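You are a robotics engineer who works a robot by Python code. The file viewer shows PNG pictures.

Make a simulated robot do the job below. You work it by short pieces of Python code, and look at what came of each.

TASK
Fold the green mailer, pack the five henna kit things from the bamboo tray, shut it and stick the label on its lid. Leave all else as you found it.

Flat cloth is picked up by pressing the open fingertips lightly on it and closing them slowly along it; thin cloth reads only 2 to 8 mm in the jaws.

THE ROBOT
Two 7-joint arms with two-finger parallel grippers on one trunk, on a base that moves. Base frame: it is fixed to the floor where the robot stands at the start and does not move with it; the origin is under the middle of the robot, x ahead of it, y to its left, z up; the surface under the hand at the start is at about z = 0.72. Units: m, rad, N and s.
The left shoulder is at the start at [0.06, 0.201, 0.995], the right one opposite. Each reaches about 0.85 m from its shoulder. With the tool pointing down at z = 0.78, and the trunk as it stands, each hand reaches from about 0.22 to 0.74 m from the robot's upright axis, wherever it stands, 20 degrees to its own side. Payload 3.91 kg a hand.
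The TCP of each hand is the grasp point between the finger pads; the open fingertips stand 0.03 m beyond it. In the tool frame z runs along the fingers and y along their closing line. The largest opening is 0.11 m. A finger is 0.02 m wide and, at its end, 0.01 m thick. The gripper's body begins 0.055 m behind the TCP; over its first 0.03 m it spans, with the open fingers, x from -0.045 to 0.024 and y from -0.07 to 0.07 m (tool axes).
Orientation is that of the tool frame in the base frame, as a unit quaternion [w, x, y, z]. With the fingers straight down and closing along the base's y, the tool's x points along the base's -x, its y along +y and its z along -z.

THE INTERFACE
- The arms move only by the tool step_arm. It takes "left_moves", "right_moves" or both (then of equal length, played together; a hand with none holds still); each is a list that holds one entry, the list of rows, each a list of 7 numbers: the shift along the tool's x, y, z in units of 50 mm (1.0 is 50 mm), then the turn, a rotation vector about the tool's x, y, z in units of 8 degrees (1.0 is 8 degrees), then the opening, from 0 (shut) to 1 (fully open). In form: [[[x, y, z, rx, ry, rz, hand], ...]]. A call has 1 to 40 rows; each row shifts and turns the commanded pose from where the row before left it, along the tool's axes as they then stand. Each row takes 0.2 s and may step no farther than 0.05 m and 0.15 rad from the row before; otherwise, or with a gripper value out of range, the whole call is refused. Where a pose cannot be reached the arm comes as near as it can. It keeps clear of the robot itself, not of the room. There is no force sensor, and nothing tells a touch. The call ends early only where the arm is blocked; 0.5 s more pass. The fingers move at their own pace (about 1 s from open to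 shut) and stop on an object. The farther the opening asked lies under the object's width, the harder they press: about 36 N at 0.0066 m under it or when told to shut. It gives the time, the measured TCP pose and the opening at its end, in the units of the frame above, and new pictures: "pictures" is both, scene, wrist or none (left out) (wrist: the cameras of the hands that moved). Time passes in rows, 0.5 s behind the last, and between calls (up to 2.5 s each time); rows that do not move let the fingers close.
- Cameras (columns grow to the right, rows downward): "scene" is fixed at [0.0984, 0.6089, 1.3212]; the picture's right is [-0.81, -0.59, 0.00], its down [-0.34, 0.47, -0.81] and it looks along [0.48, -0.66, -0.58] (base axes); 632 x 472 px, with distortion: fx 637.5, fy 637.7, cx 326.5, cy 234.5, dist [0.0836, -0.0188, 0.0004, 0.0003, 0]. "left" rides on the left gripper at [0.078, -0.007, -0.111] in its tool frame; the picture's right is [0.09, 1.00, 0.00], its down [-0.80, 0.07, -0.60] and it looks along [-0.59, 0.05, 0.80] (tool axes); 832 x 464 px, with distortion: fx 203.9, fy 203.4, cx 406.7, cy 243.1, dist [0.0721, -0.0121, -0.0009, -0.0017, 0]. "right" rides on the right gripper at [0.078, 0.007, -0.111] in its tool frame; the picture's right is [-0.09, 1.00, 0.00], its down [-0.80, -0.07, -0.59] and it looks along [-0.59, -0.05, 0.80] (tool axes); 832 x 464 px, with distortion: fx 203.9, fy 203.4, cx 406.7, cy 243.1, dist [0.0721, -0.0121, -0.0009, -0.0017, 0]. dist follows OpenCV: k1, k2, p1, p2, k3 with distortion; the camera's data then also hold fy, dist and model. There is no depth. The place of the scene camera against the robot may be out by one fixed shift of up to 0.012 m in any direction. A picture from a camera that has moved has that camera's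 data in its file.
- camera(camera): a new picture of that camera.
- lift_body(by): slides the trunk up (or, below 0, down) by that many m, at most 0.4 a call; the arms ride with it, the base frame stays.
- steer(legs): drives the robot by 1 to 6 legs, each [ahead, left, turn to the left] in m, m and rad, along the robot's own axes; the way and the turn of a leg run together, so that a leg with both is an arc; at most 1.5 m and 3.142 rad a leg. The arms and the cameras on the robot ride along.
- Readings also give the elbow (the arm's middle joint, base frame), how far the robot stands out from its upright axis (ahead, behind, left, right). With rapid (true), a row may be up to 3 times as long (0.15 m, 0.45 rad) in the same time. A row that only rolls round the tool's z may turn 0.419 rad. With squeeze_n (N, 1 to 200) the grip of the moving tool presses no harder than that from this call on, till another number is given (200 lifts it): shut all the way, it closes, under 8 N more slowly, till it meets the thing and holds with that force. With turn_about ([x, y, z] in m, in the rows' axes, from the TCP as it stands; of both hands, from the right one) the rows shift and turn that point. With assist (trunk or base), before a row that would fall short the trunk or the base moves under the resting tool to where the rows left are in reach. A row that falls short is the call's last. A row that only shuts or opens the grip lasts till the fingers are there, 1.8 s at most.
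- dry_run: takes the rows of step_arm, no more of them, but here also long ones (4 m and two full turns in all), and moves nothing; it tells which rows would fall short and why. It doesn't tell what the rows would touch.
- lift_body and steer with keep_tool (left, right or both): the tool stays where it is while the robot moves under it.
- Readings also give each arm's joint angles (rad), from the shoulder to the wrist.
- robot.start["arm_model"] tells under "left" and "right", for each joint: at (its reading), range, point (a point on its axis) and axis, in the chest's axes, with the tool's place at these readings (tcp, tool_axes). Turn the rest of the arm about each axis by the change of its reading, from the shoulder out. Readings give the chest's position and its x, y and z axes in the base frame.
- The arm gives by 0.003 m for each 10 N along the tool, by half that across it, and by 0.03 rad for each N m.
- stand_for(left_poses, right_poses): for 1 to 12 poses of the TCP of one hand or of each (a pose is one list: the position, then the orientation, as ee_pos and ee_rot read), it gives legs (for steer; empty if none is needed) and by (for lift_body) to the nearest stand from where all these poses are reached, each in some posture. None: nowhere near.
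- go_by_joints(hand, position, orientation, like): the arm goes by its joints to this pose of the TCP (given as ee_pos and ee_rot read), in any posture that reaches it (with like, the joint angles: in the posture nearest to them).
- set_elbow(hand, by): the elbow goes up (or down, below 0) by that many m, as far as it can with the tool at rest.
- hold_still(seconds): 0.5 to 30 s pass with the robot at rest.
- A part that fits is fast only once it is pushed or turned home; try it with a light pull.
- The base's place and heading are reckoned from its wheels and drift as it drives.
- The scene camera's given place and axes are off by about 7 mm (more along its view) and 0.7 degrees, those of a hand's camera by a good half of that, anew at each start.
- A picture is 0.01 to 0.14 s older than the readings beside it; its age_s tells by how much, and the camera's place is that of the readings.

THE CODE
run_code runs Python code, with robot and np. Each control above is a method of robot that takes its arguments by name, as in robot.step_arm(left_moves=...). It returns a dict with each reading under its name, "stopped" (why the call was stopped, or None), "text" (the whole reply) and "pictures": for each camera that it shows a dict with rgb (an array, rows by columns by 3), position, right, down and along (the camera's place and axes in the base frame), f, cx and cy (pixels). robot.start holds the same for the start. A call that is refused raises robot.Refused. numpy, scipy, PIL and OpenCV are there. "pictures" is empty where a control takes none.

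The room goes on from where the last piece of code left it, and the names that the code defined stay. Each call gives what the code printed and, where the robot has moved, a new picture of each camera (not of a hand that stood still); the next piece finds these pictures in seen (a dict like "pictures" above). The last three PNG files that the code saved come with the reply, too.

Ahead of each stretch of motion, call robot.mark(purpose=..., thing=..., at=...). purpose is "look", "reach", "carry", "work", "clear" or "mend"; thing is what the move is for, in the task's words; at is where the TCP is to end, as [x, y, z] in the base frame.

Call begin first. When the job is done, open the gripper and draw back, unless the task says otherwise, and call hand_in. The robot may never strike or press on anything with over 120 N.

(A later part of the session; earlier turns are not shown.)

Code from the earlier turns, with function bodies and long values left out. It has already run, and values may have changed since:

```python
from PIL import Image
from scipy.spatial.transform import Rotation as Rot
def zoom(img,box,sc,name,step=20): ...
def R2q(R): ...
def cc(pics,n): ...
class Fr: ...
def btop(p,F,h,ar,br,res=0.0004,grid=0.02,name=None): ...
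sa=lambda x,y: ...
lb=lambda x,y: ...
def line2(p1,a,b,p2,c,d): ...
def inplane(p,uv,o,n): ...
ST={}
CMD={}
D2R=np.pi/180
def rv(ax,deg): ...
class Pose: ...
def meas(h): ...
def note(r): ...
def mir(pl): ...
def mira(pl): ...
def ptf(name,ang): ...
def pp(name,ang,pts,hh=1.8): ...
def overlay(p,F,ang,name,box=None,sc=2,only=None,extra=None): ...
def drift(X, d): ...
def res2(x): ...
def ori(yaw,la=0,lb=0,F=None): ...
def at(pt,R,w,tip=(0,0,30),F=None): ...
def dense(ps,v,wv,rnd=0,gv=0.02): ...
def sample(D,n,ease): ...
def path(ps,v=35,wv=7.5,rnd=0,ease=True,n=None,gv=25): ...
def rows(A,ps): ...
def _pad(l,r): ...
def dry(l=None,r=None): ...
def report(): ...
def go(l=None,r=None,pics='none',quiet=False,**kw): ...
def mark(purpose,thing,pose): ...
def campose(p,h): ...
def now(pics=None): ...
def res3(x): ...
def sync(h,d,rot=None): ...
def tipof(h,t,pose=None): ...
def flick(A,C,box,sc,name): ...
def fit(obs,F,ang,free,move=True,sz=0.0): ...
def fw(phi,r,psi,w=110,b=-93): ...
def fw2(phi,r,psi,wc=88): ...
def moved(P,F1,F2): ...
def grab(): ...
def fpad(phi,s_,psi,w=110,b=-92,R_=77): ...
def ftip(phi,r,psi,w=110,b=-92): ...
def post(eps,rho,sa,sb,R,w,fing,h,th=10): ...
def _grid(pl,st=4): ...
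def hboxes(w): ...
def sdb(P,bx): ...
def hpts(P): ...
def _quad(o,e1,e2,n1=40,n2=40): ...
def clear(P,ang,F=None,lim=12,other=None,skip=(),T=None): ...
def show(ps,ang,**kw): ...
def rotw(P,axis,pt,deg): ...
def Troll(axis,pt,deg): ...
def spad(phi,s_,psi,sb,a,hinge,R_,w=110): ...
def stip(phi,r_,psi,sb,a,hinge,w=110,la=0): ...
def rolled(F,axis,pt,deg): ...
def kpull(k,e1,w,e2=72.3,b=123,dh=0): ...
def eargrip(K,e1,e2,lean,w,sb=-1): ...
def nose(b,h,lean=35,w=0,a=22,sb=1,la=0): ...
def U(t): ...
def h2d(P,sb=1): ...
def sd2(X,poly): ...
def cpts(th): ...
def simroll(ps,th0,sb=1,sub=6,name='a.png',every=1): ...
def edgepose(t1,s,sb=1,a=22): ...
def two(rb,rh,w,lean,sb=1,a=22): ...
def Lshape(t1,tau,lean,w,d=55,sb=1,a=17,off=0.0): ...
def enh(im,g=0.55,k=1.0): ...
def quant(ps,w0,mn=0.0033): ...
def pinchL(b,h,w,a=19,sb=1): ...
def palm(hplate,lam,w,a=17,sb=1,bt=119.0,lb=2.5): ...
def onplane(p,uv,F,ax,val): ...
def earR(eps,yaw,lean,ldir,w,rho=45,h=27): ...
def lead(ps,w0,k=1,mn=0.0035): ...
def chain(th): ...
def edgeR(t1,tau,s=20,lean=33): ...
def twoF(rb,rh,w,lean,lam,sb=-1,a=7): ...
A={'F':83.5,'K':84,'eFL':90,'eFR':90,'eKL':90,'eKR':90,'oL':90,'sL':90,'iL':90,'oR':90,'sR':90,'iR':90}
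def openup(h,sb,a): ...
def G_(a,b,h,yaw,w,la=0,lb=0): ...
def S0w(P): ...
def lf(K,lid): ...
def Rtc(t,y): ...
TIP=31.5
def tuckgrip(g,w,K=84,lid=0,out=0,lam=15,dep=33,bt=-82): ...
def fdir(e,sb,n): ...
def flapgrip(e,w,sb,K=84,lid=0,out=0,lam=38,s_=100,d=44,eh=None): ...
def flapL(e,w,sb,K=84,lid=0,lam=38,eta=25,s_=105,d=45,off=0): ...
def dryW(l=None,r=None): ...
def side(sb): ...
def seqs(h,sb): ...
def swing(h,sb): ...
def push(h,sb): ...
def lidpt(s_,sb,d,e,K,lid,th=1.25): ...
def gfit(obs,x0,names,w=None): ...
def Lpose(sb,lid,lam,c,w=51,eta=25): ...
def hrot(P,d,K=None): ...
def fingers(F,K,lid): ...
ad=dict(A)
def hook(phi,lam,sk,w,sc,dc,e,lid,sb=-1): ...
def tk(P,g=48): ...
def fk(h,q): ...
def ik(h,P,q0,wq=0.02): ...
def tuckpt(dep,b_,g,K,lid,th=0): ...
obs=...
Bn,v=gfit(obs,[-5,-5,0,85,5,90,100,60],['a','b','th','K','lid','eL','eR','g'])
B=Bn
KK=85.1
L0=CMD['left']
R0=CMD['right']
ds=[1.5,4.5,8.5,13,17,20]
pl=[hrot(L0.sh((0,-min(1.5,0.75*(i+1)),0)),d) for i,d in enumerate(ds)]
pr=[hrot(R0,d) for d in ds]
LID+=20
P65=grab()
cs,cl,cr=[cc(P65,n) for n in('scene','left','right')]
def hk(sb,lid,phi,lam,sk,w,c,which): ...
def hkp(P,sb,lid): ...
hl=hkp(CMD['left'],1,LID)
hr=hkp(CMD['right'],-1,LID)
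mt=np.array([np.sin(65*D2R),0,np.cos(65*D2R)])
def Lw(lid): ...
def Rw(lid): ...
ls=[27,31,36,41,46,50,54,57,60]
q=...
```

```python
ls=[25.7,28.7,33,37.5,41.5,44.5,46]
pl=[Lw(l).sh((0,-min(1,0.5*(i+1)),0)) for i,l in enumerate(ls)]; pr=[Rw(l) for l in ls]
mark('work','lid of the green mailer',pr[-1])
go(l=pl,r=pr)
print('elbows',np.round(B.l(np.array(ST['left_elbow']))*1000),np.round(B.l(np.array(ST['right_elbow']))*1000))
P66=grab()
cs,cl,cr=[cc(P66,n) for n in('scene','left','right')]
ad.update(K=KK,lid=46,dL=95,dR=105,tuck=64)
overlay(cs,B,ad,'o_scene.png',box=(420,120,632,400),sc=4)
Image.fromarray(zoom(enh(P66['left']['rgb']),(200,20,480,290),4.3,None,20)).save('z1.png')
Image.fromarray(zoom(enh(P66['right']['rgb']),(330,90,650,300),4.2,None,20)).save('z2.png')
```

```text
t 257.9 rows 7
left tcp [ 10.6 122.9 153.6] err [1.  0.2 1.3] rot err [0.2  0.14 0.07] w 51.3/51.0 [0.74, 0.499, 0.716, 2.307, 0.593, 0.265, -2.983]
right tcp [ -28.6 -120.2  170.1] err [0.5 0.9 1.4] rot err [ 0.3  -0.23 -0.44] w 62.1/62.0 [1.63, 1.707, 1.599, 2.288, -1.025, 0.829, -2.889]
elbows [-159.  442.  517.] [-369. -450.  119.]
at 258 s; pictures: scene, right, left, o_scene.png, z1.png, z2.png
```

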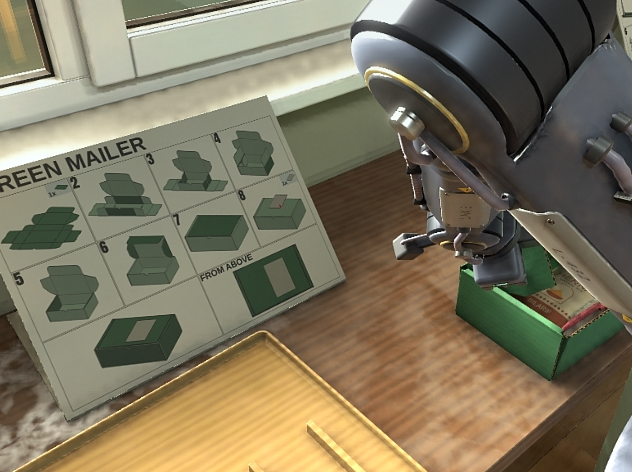

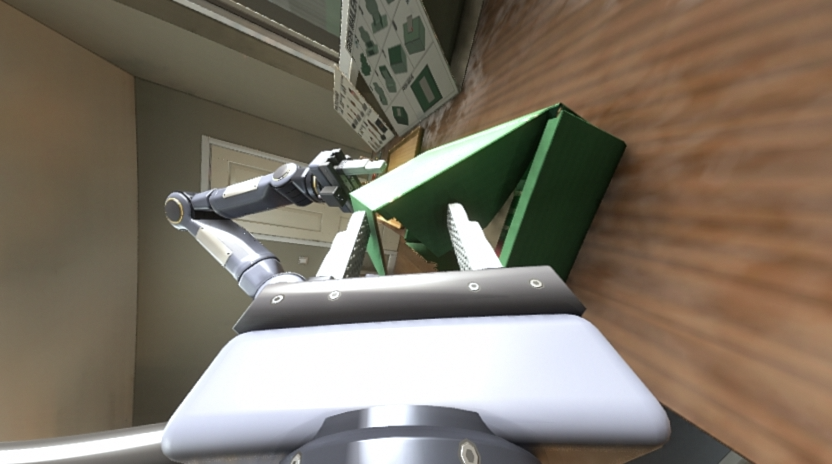

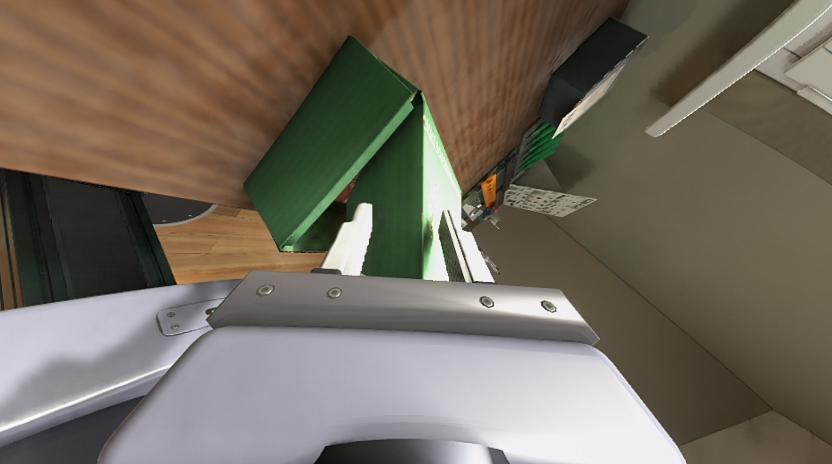

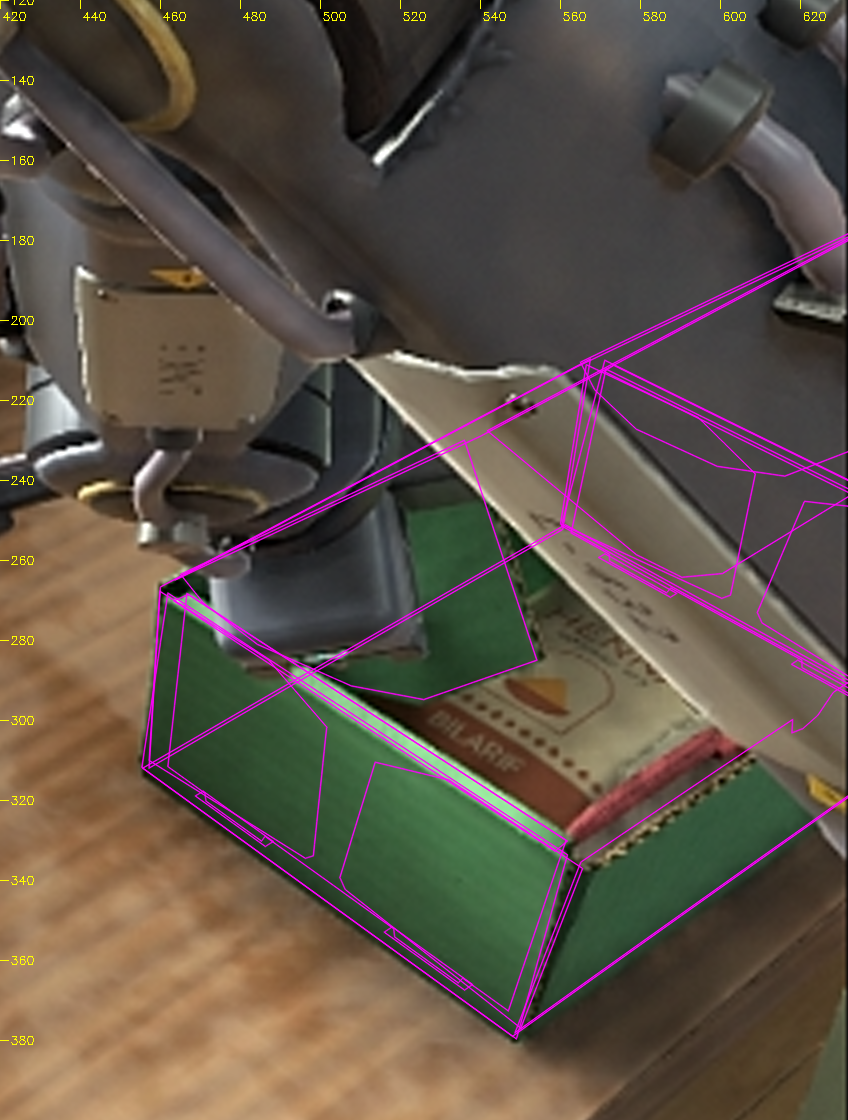

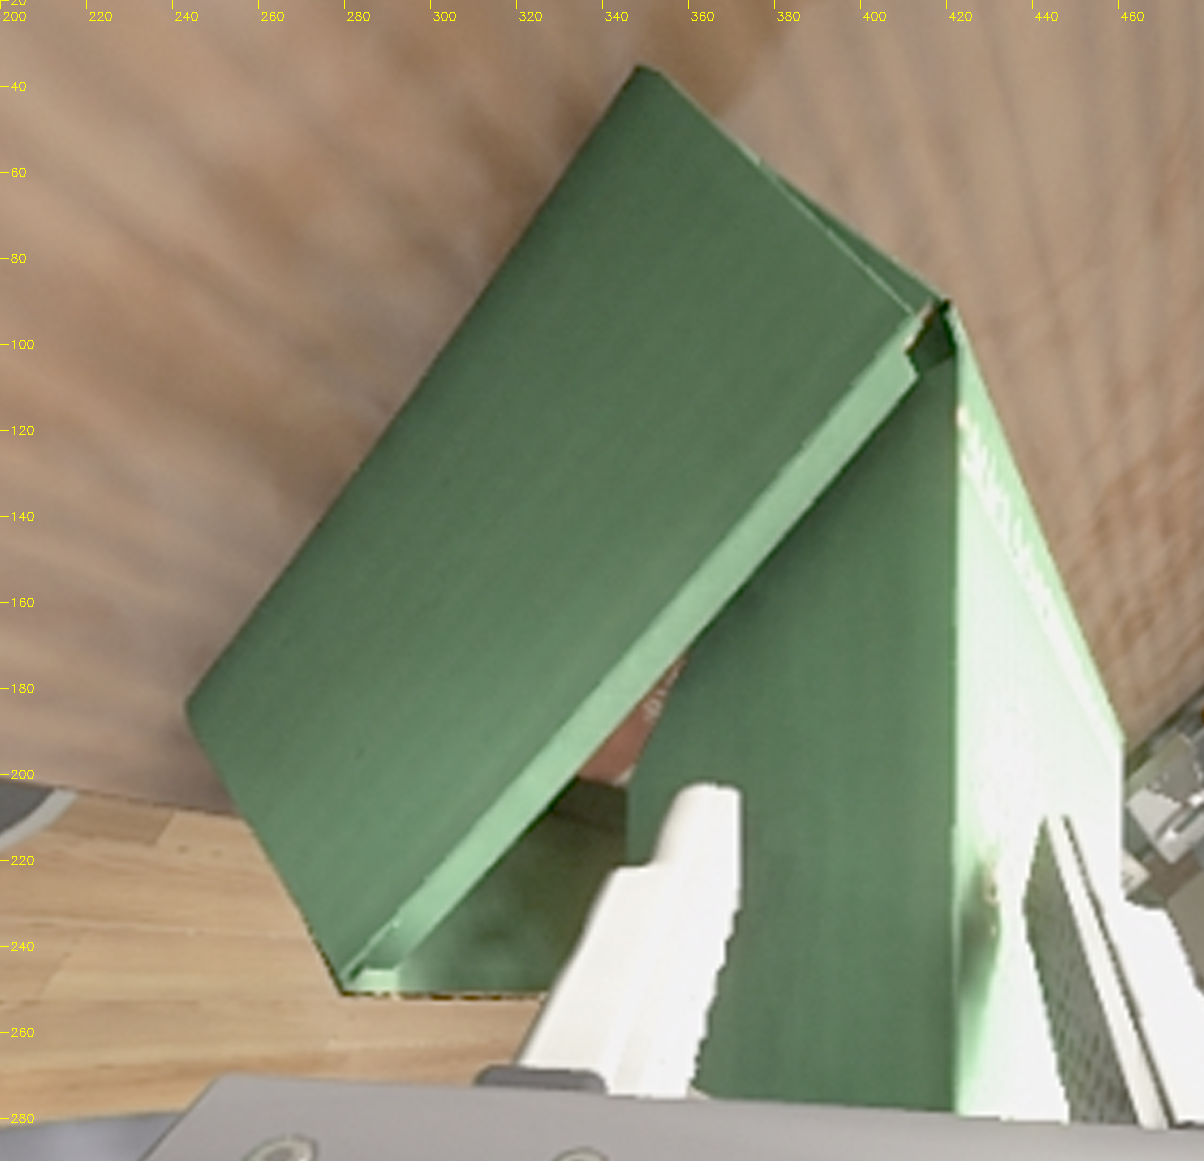

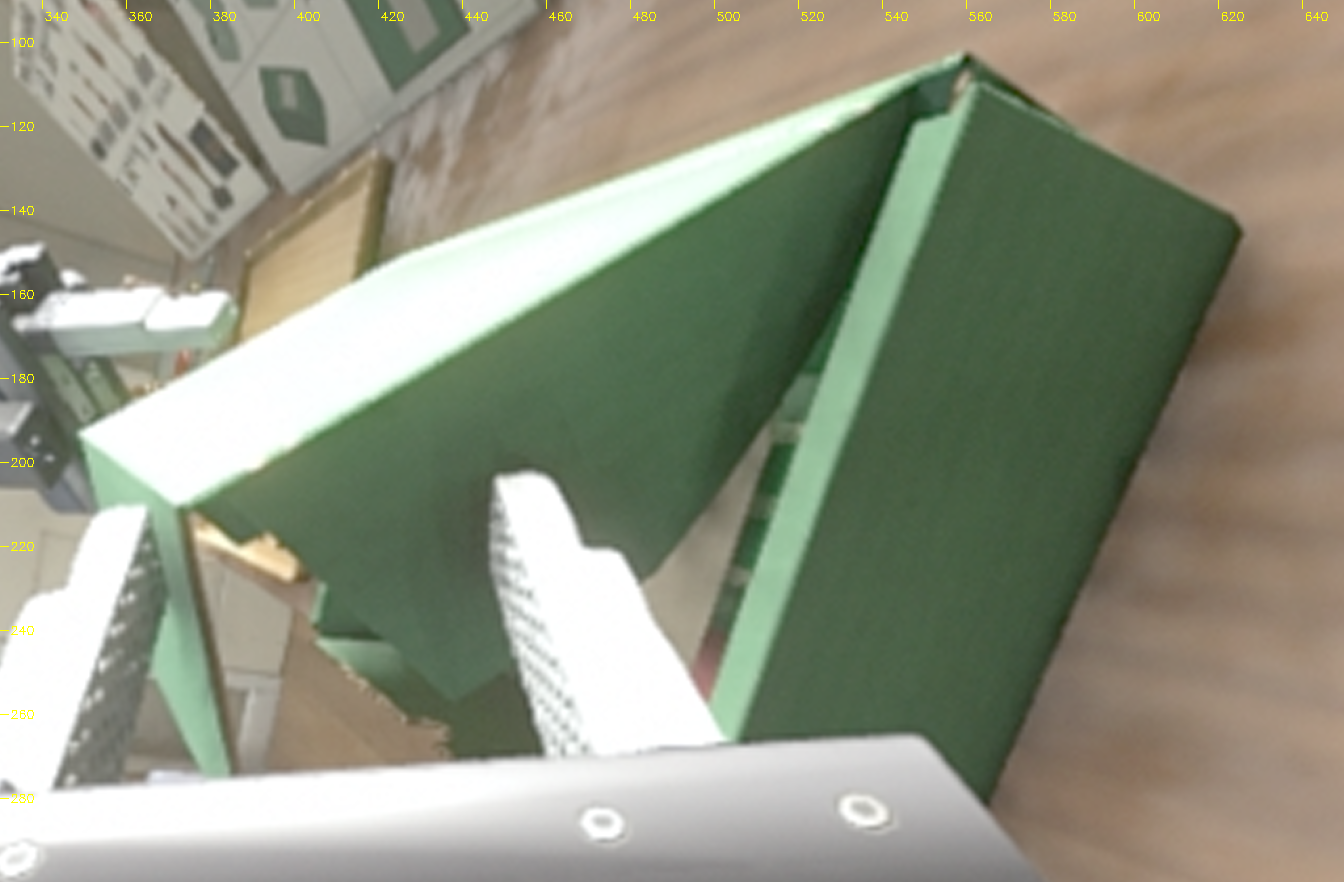

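```python
def Lw(lid):
    k=(lid-LID)/36; bo=np.clip((lid-50)/9,0,1)
    return hk(1,lid,hl[0]+(lid-LID)*0.9,hl[1],hl[2],51,hl[3]+np.array([10*k,-1+11*bo,-2*k]),-1)
def Rw(lid):
    k=(lid-LID)/36; bo=np.clip((lid-50)/9,0,1)
    return hk(-1,lid,hr[0]+10*np.clip((lid-40)/20,0,1),hr[1]+14*bo,hr[2],62,hr[4]+4*k*mt,1)
def strad(beta,g,b_=15,dt=46,dl=52,gap=0,up=0,sq=0,lb=0,K=None):
    "left hand astride the tuck fold: one fingertip on the tuck flap, one on the lid"
    K=KK if K is None else K; lid=180-K-beta; o,s,n=lf(K,lid)
    pt_=tuckpt(dt,b_,g,K,lid,1.25); pl_=o+(151-dl)*s+1.25*n+np.array([0,b_,0]); c=pl_-pt_; w=np.linalg.norm(c); c/=w
    t=np.array([-c[2],0,c[0]]); t=t*np.cos(lb*D2R)+np.array([0,1,0])*np.sin(lb*D2R)
    P=at((pt_+pl_)/2+up*t,Rtc(t,c),w+2*gap-sq,tip=(0,0,TIP)); P.lean=np.degrees(np.arctan2(c[2],c[0])); return P
P=strad(35,64); print(np.round(B.R.T@P.R,2),P.w,P.lean)
print(np.round(B.R.T@Lw(60).R,2))
ad.update(lid=60,dL=88.5,dR=88.5,tuck=62)
wp=[Lw(60),Lw(60).sh((4,12,14)),Pose(strad(35,64,gap=8,up=34,b_=70).p,(Rot.from_matrix(Lw(60).R)*Rot.from_rotvec(0.7*Rot.from_matrix(Lw(60).R.T@P.R).as_rotvec())).as_matrix(),0.085),strad(35,64,gap=8,up=22),strad(35,64,gap=5,up=1)]
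pth=path(wp,v=30,wv=8,rnd=0.7,gv=14)
for Q in pth: print(np.round(B.l(Q.p)*1000),round(Q.w*1000),clear(Q,ad,lim=20,other=Rw(60)))
seqS=[strad(35,g) for g in(75,88,100)]+[strad(b_,100) for b_ in(28,21)]
print([(round(Q.w*1000,1),round(Q.lean)) for Q in seqS])
dryW([Lw(l) for l in(50,55,60)]+pth+seqS,[Rw(l) for l in(50,55,60)])
```

```text
[[-0.    1.   -0.09]
 [ 1.    0.    0.  ]
 [ 0.   -0.09 -1.  ]] 0.08449335593849096 -5.156570104980575
[[ 0.74  0.64  0.22]
 [ 0.56 -0.41 -0.71]
 [-0.36  0.65 -0.67]]
[ -1. 137. 141.] 51 lid/tip+ 11.4; dL/tip- 10.1
[ -4. 132. 155.] 57 dL/tip- 6.9
[ -9. 120. 165.] 62 lid/fin- 16.7; dL/tip- -0.8
[-15. 108. 174.] 68 lid/fin- 8.6; dL/tip- -3.6; tuck/fin- 4.1
[-20.  96. 184.] 73 lid/tip- 8.9; dL/tip- 7.1; tuck/tip- -4.5
[-25.  84. 193.] 78 lid/tip- 16.6; tuck/tip- -1.9
[-30.  71. 200.] 84 tuck/tip- 9.8
[-32.  54. 200.] 89 tuck/tip- 17.1
[-33.  35. 196.] 95 tuck/tip- 19.6
[-34.  19. 182.] 99 lid/tip+ 16.4; tuck/tip- 12.6
[-35.  15. 172.] 94 lid/tip+ 5.8; tuck/tip- 3.8
[(79.4, 0), (72.4, 6), (65.1, 11), (65.1, 18), (65.1, 25)]
every row is in reach
at 258 s; pictures: scene
```

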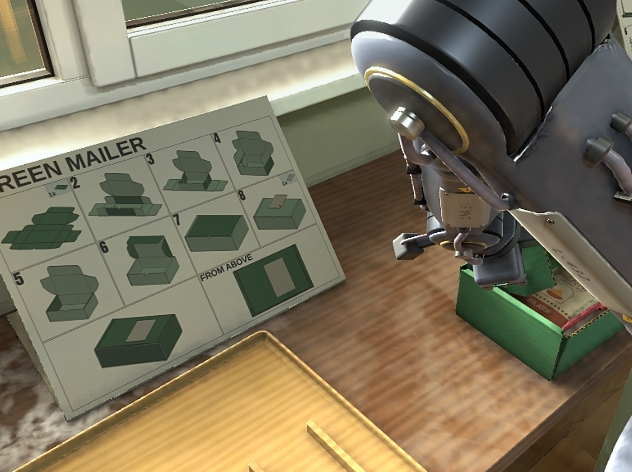

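```python
def mixR(Ra,Rb,k): return Ra@Rot.from_rotvec(k*Rot.from_matrix(Ra.T@Rb).as_rotvec()).as_matrix()
Ra=Lw(60).R; Rb=P.R
wp=[Lw(60),Pose(Lw(60).sh((-2,8,24)).p,mixR(Ra,Rb,0.18),0.060),Pose(strad(35,64,up=36,b_=128).p,mixR(Ra,Rb,0.6),0.085),Pose(strad(35,64,up=32,b_=60).p,mixR(Ra,Rb,0.9),0.098),strad(35,64,gap=7,up=18,b_=20),strad(35,64,gap=5,up=1)]
pth=path(wp,v=30,wv=8,rnd=0.6,gv=14)
for Q in pth: print(np.round(B.l(Q.p)*1000),round(Q.w*1000),clear(Q,ad,lim=20,other=Rw(60)))
ls=[47.5,50.5,53.5,56,58.3,60]
pl=[Lw(l) for l in ls]; pr=[Rw(l) for l in ls]
mark('work','lid of the green mailer',pr[-1])
go(l=pl,r=pr)
print('elbows',np.round(B.l(np.array(ST['left_elbow']))*1000),np.round(B.l(np.array(ST['right_elbow']))*1000))
P67=grab()
cs,cl,cr=[cc(P67,n) for n in('scene','left','right')]
overlay(cs,B,ad,'o_scene.png',box=(420,160,632,400),sc=4)
overlay(cl,B,ad,'o_left.png',box=(200,0,520,300),sc=3.5)
overlay(cr,B,ad,'o_right.png',box=(300,40,680,320),sc=3.5)
```

```text
[ -3. 136. 137.] 53 oL/tip- 17.2; sL/tip- 17.2; lid/tip+ 8.0; dL/tip- 9.1
[ -4. 139. 151.] 58 lid/tip+ 18.3; dL/tip- 14.7
[-10. 139. 165.] 65 dL/tip- 16.7
[-17. 135. 180.] 72 dL/tip- 17.6
[-25. 131. 194.] 79 tuck/tip- 18.0
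[-30. 120. 204.] 86 tuck/tip- 19.8
[-32.  98. 205.] 91 tuck/tip- 19.5
[-32.  71. 203.] 96 
[-33.  42. 196.] 98 
[-34.  22. 181.] 97 lid/tip+ 15.1; tuck/tip- 12.1
[-35.  15. 172.] 94 lid/tip+ 5.8; tuck/tip- 3.8
t 259.4 rows 6
left tcp [ -0.4 134.7 132. ] err [1.5 1.  1.2] rot err [-0.07  0.07  0.1 ] w 51.5/51.0 [0.902, 0.597, 0.817, 2.353, 0.417, 0.176, -2.936]
right tcp [ -54.8 -122.7  150.2] err [0.2 1.4 1.8] rot err [ 0.08 -0.1  -0.21] w 61.9/62.0 [1.749, 1.607, 1.539, 2.459, -1.299, 0.716, -2.84]
elbows [-158.  471.  488.] [-406. -456.  148.]
at 259 s; pictures: scene, right, left, o_scene.png, o_left.png, o_right.png
```

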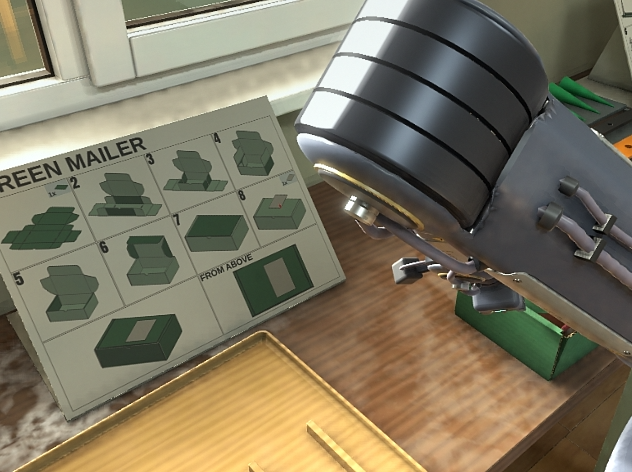

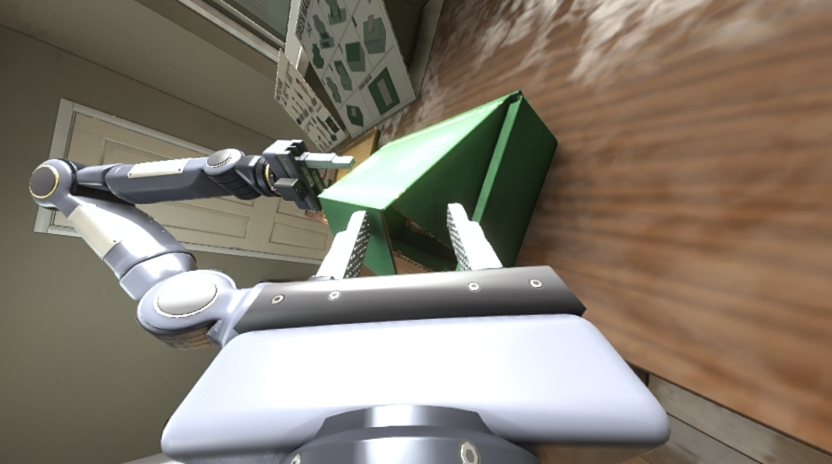

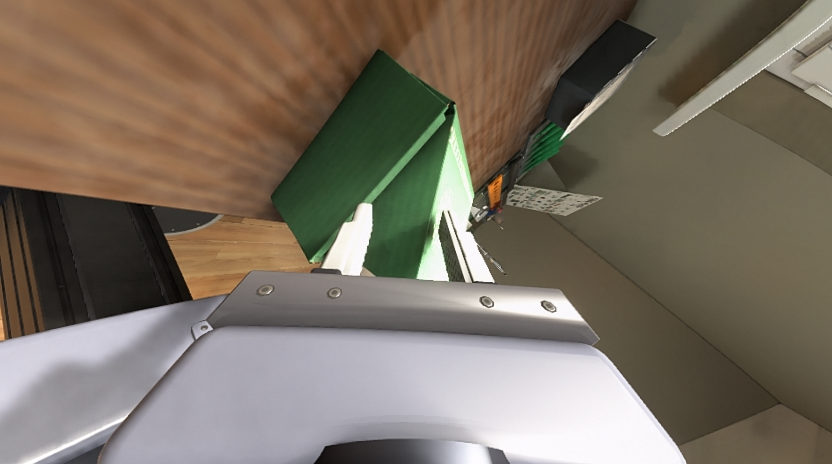

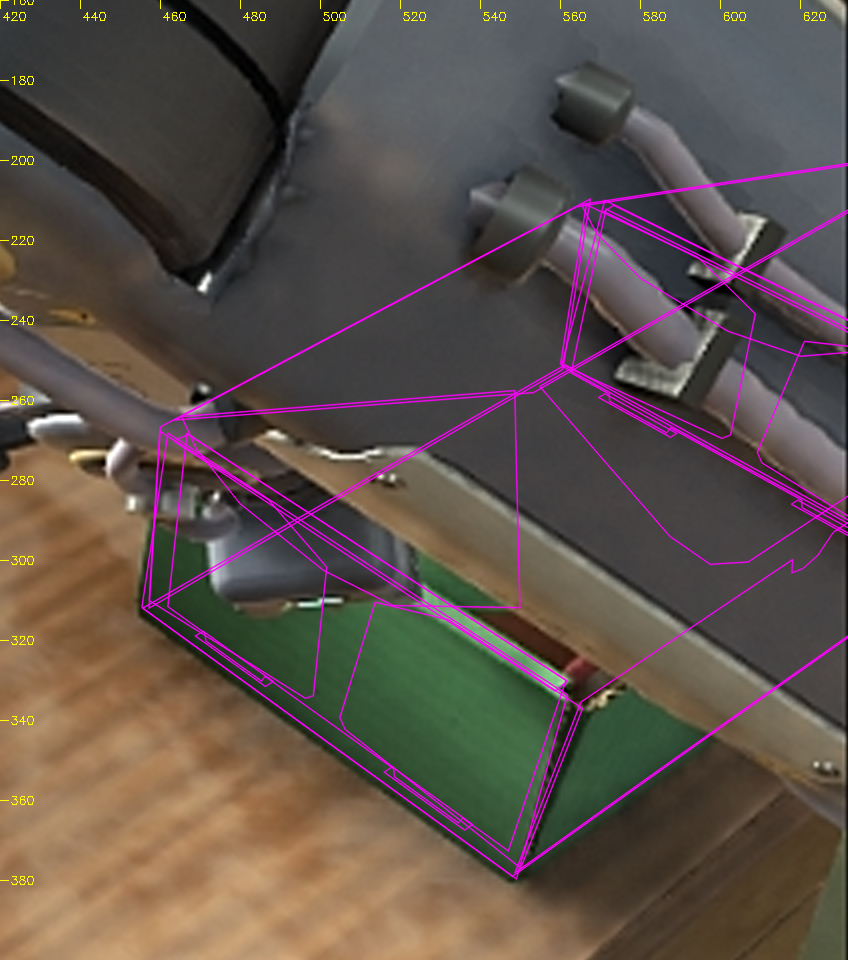

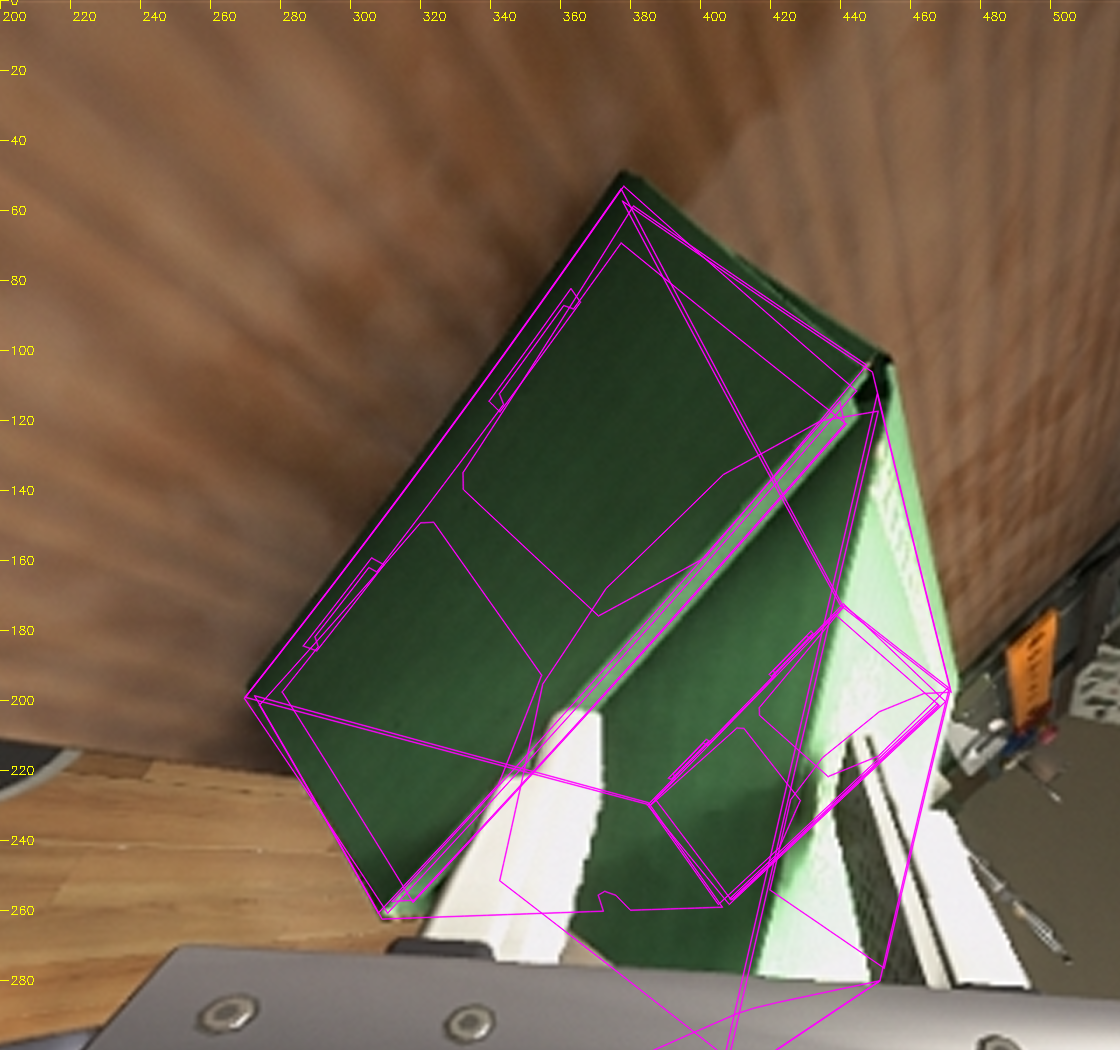

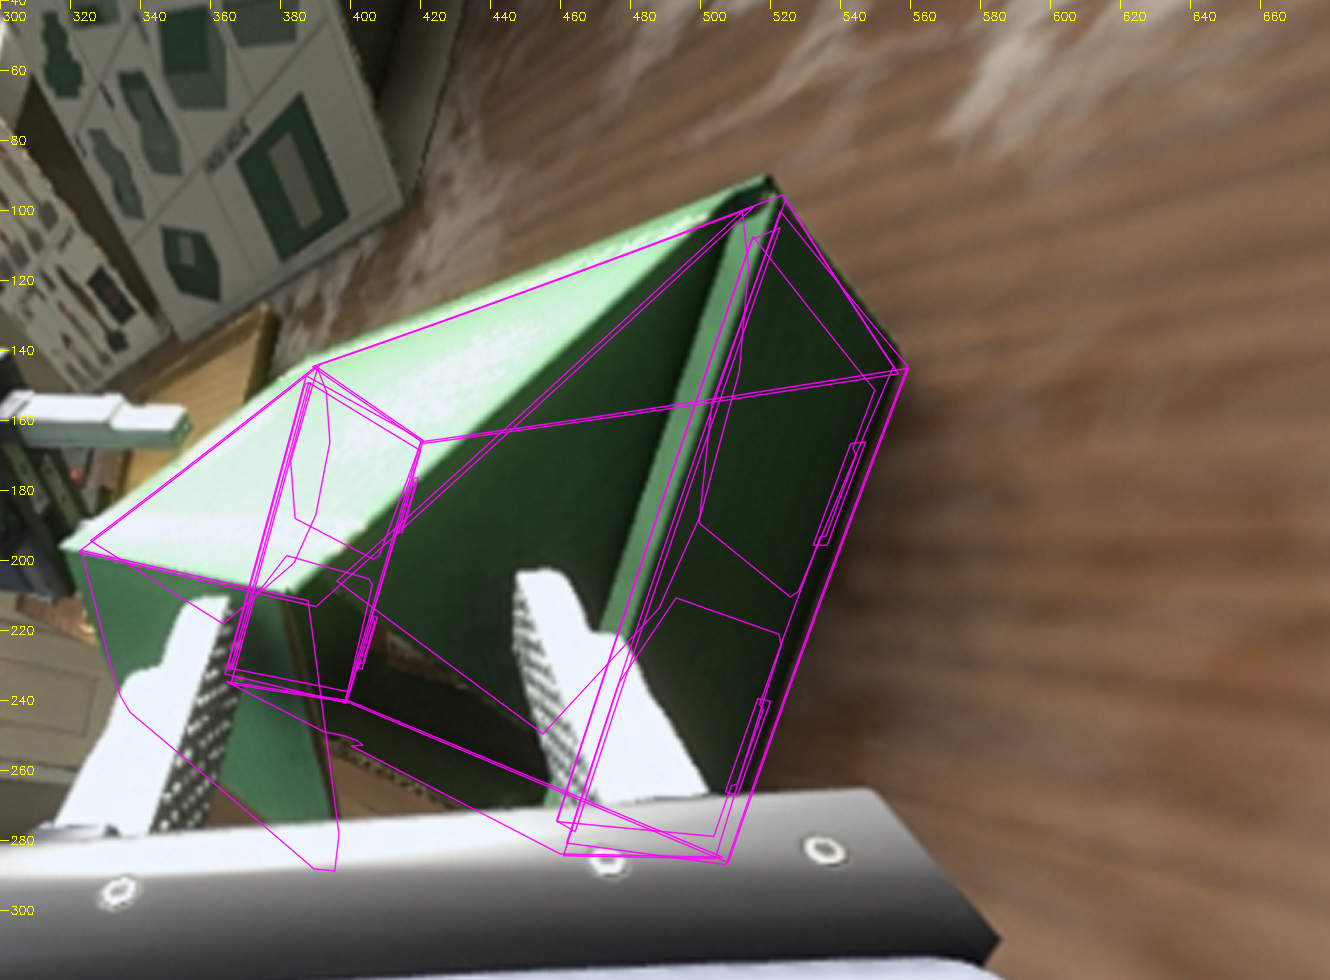

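```python
wp[0]=CMD['left']; wp[-1]=strad(35,64,gap=6,up=2)
pth=lead(path(wp,v=30,wv=8,rnd=0.6,gv=14),0.051)
mark('reach','tuck flap of the green mailer',pth[-1])
go(l=pth)
print('elbows',np.round(B.l(np.array(ST['left_elbow']))*1000),np.round(B.l(np.array(ST['right_elbow']))*1000))
P68=grab()
cs,cl,cr=[cc(P68,n) for n in('scene','left','right')]
ad.update(tuck=64)
overlay(cs,B,ad,'o_scene.png',box=(420,160,632,400),sc=4)
overlay(cl,B,ad,'o_left.png',box=(200,0,620,300),sc=3.2)
overlay(cr,B,ad,'o_right.png',box=(260,40,640,320),sc=3.5)
```

```text
t 262.0 rows 11
left tcp [-33.5  14.3 173. ] err [ 1.3 -0.7  0.2] rot err [ 0.24 -0.3   0.26] w 96.3/96.5 [-0.567, 0.613, 0.129, 1.909, -0.354, 0.944, -0.534]
right tcp [ -54.5 -124.5  148.4] err [ 0.5 -0.3  0. ] rot err [0.2  0.06 0.07] w 61.9/62.0 [1.751, 1.628, 1.545, 2.456, -1.3, 0.737, -2.843]
elbows [-132.  233.  573.] [-407. -452.  145.]
at 262 s; pictures: scene, left, o_scene.png, o_left.png, o_right.png
```

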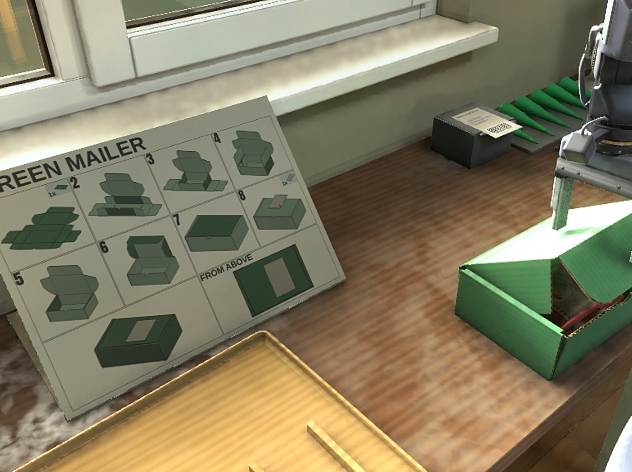

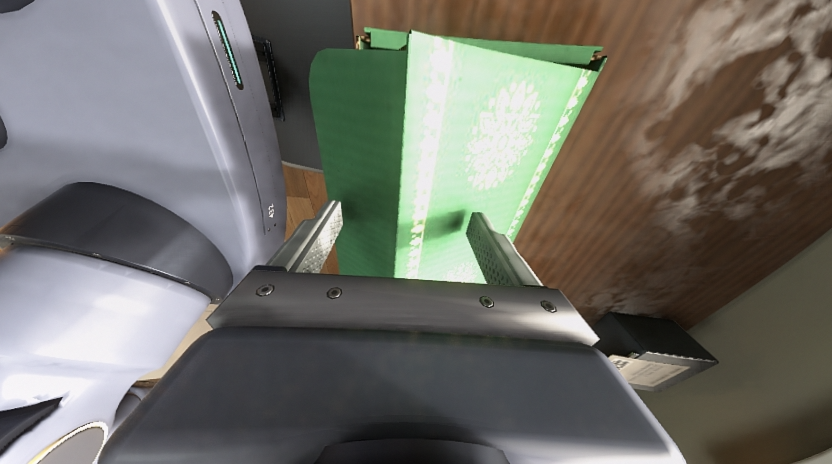

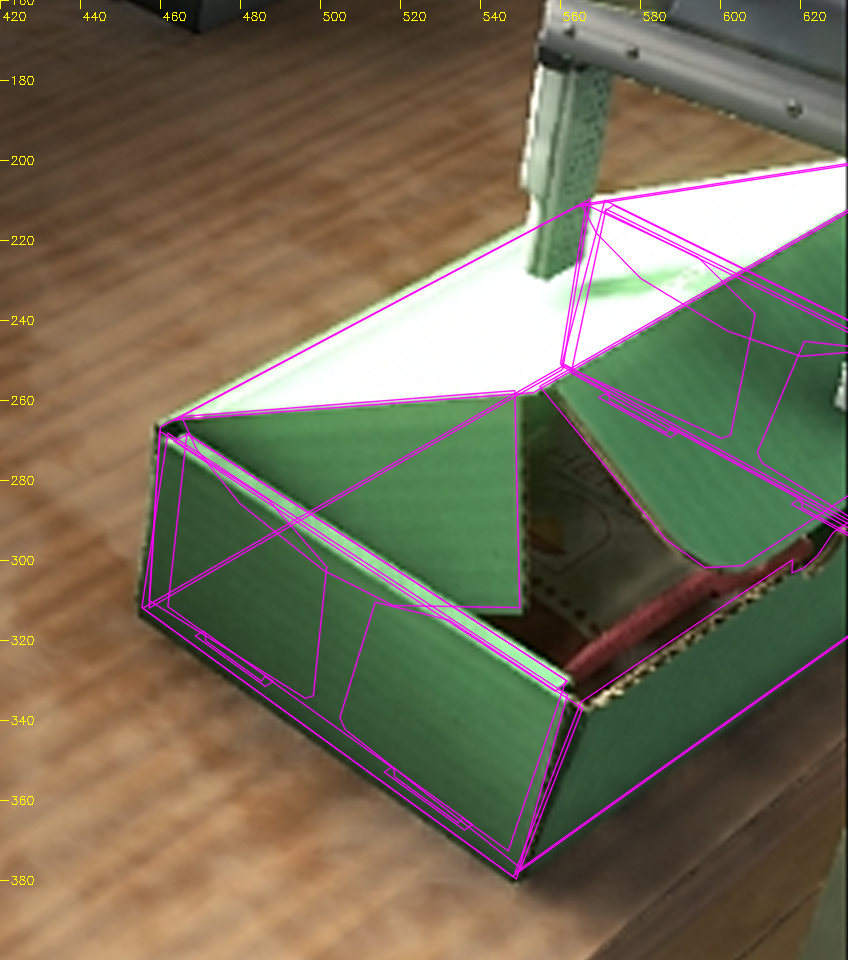

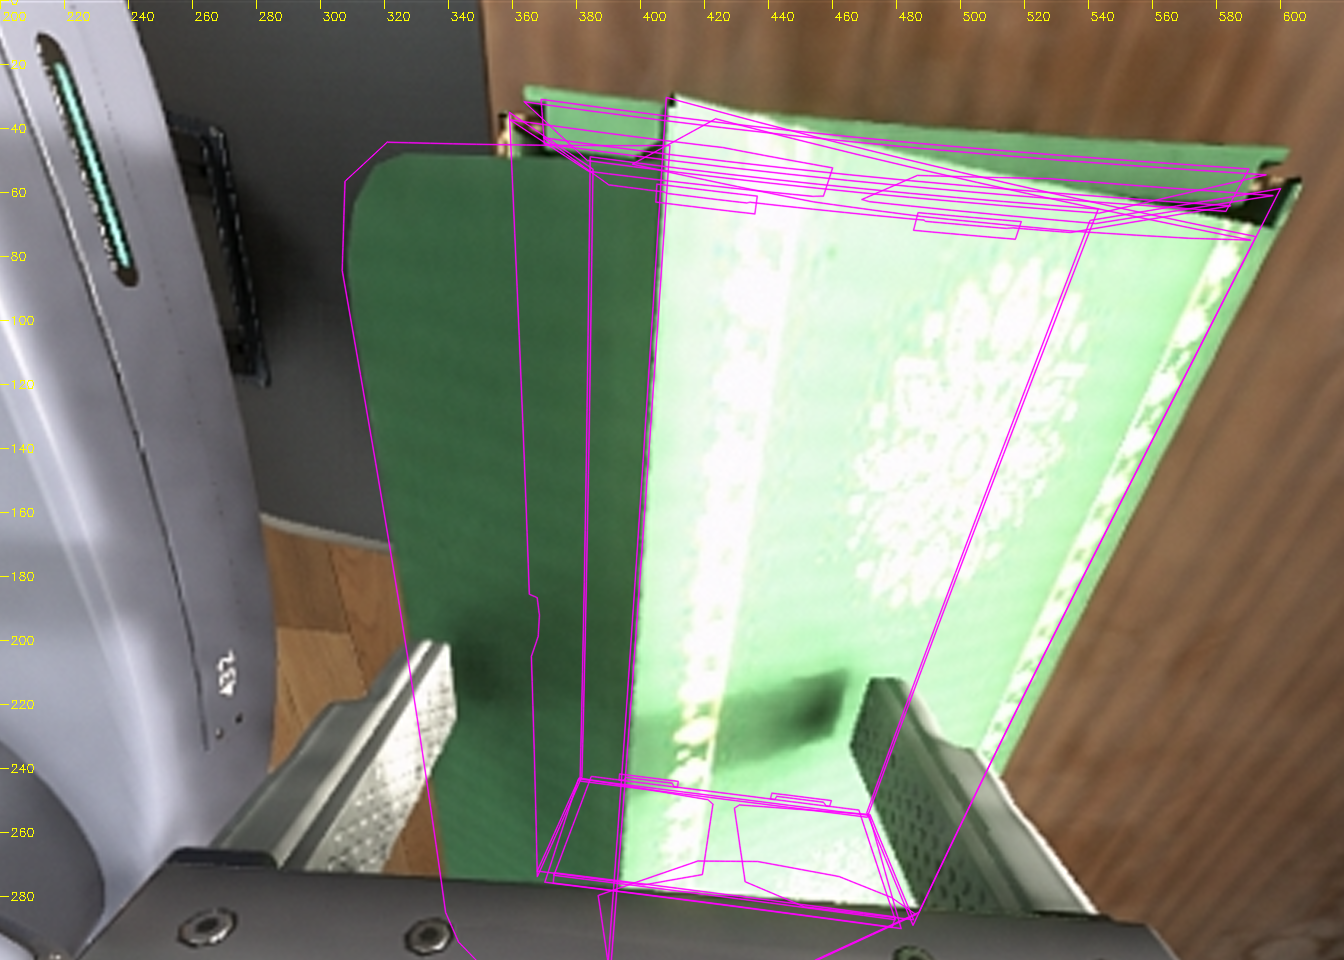

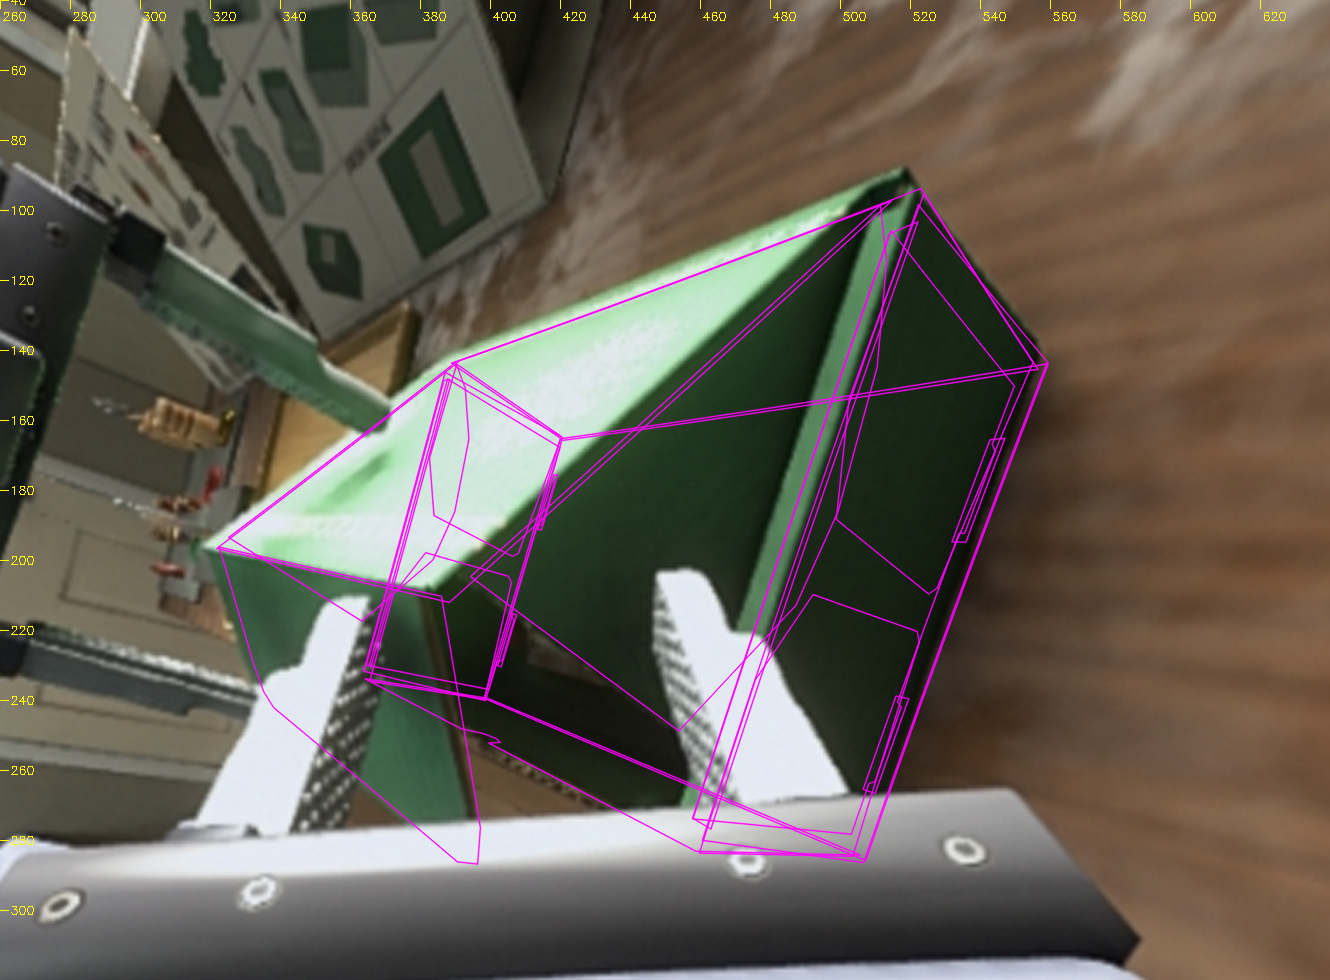

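```python
sync('left',(1.0,-0.5,0.2))
pl=[strad(35,64,gap=3,up=0.8),strad(35,65,gap=0),strad(35,73,sq=0.5),strad(34.7,82,sq=0.8),strad(34.3,90,sq=1),strad(34,97,sq=1.2),strad(34,101,sq=1.4)]
pl=lead(pl,CMD['left'].w); print([round(P.w*1000,1) for P in pl])
mark('work','tuck flap of the green mailer',pl[-1])
go(l=pl)
P69=grab()
cs,cl,cr=[cc(P69,n) for n in('scene','left','right')]
ad.update(tuck=101,lid=180-KK-34)
overlay(cs,B,ad,'o_scene.png',box=(420,160,632,400),sc=4)
overlay(cl,B,ad,'o_left.png',box=(260,0,620,300),sc=3.4)
overlay(cr,B,ad,'o_right.png',box=(260,40,640,320),sc=3.5)
```

```text
[84.1, 79.8, 74.9, 70.2, 63.0, 63.0, 63.0]
t 263.7 rows 7
left tcp [-35.9  16.3 159.6] err [-0.9  1.3  1.5] rot err [-0.13  0.07  0.26] w 63.7/63.0 [-0.803, 0.578, -0.026, 2.091, -0.653, 0.684, -0.192]
right tcp [ -54.7 -125.   148.1] err [ 0.3 -0.8 -0.3] rot err [ 0.17  0.16 -0.16] w 61.7/62.0 [1.751, 1.627, 1.545, 2.456, -1.302, 0.737, -2.841]
at 264 s; pictures: scene, left, o_scene.png, o_left.png, o_right.png
```

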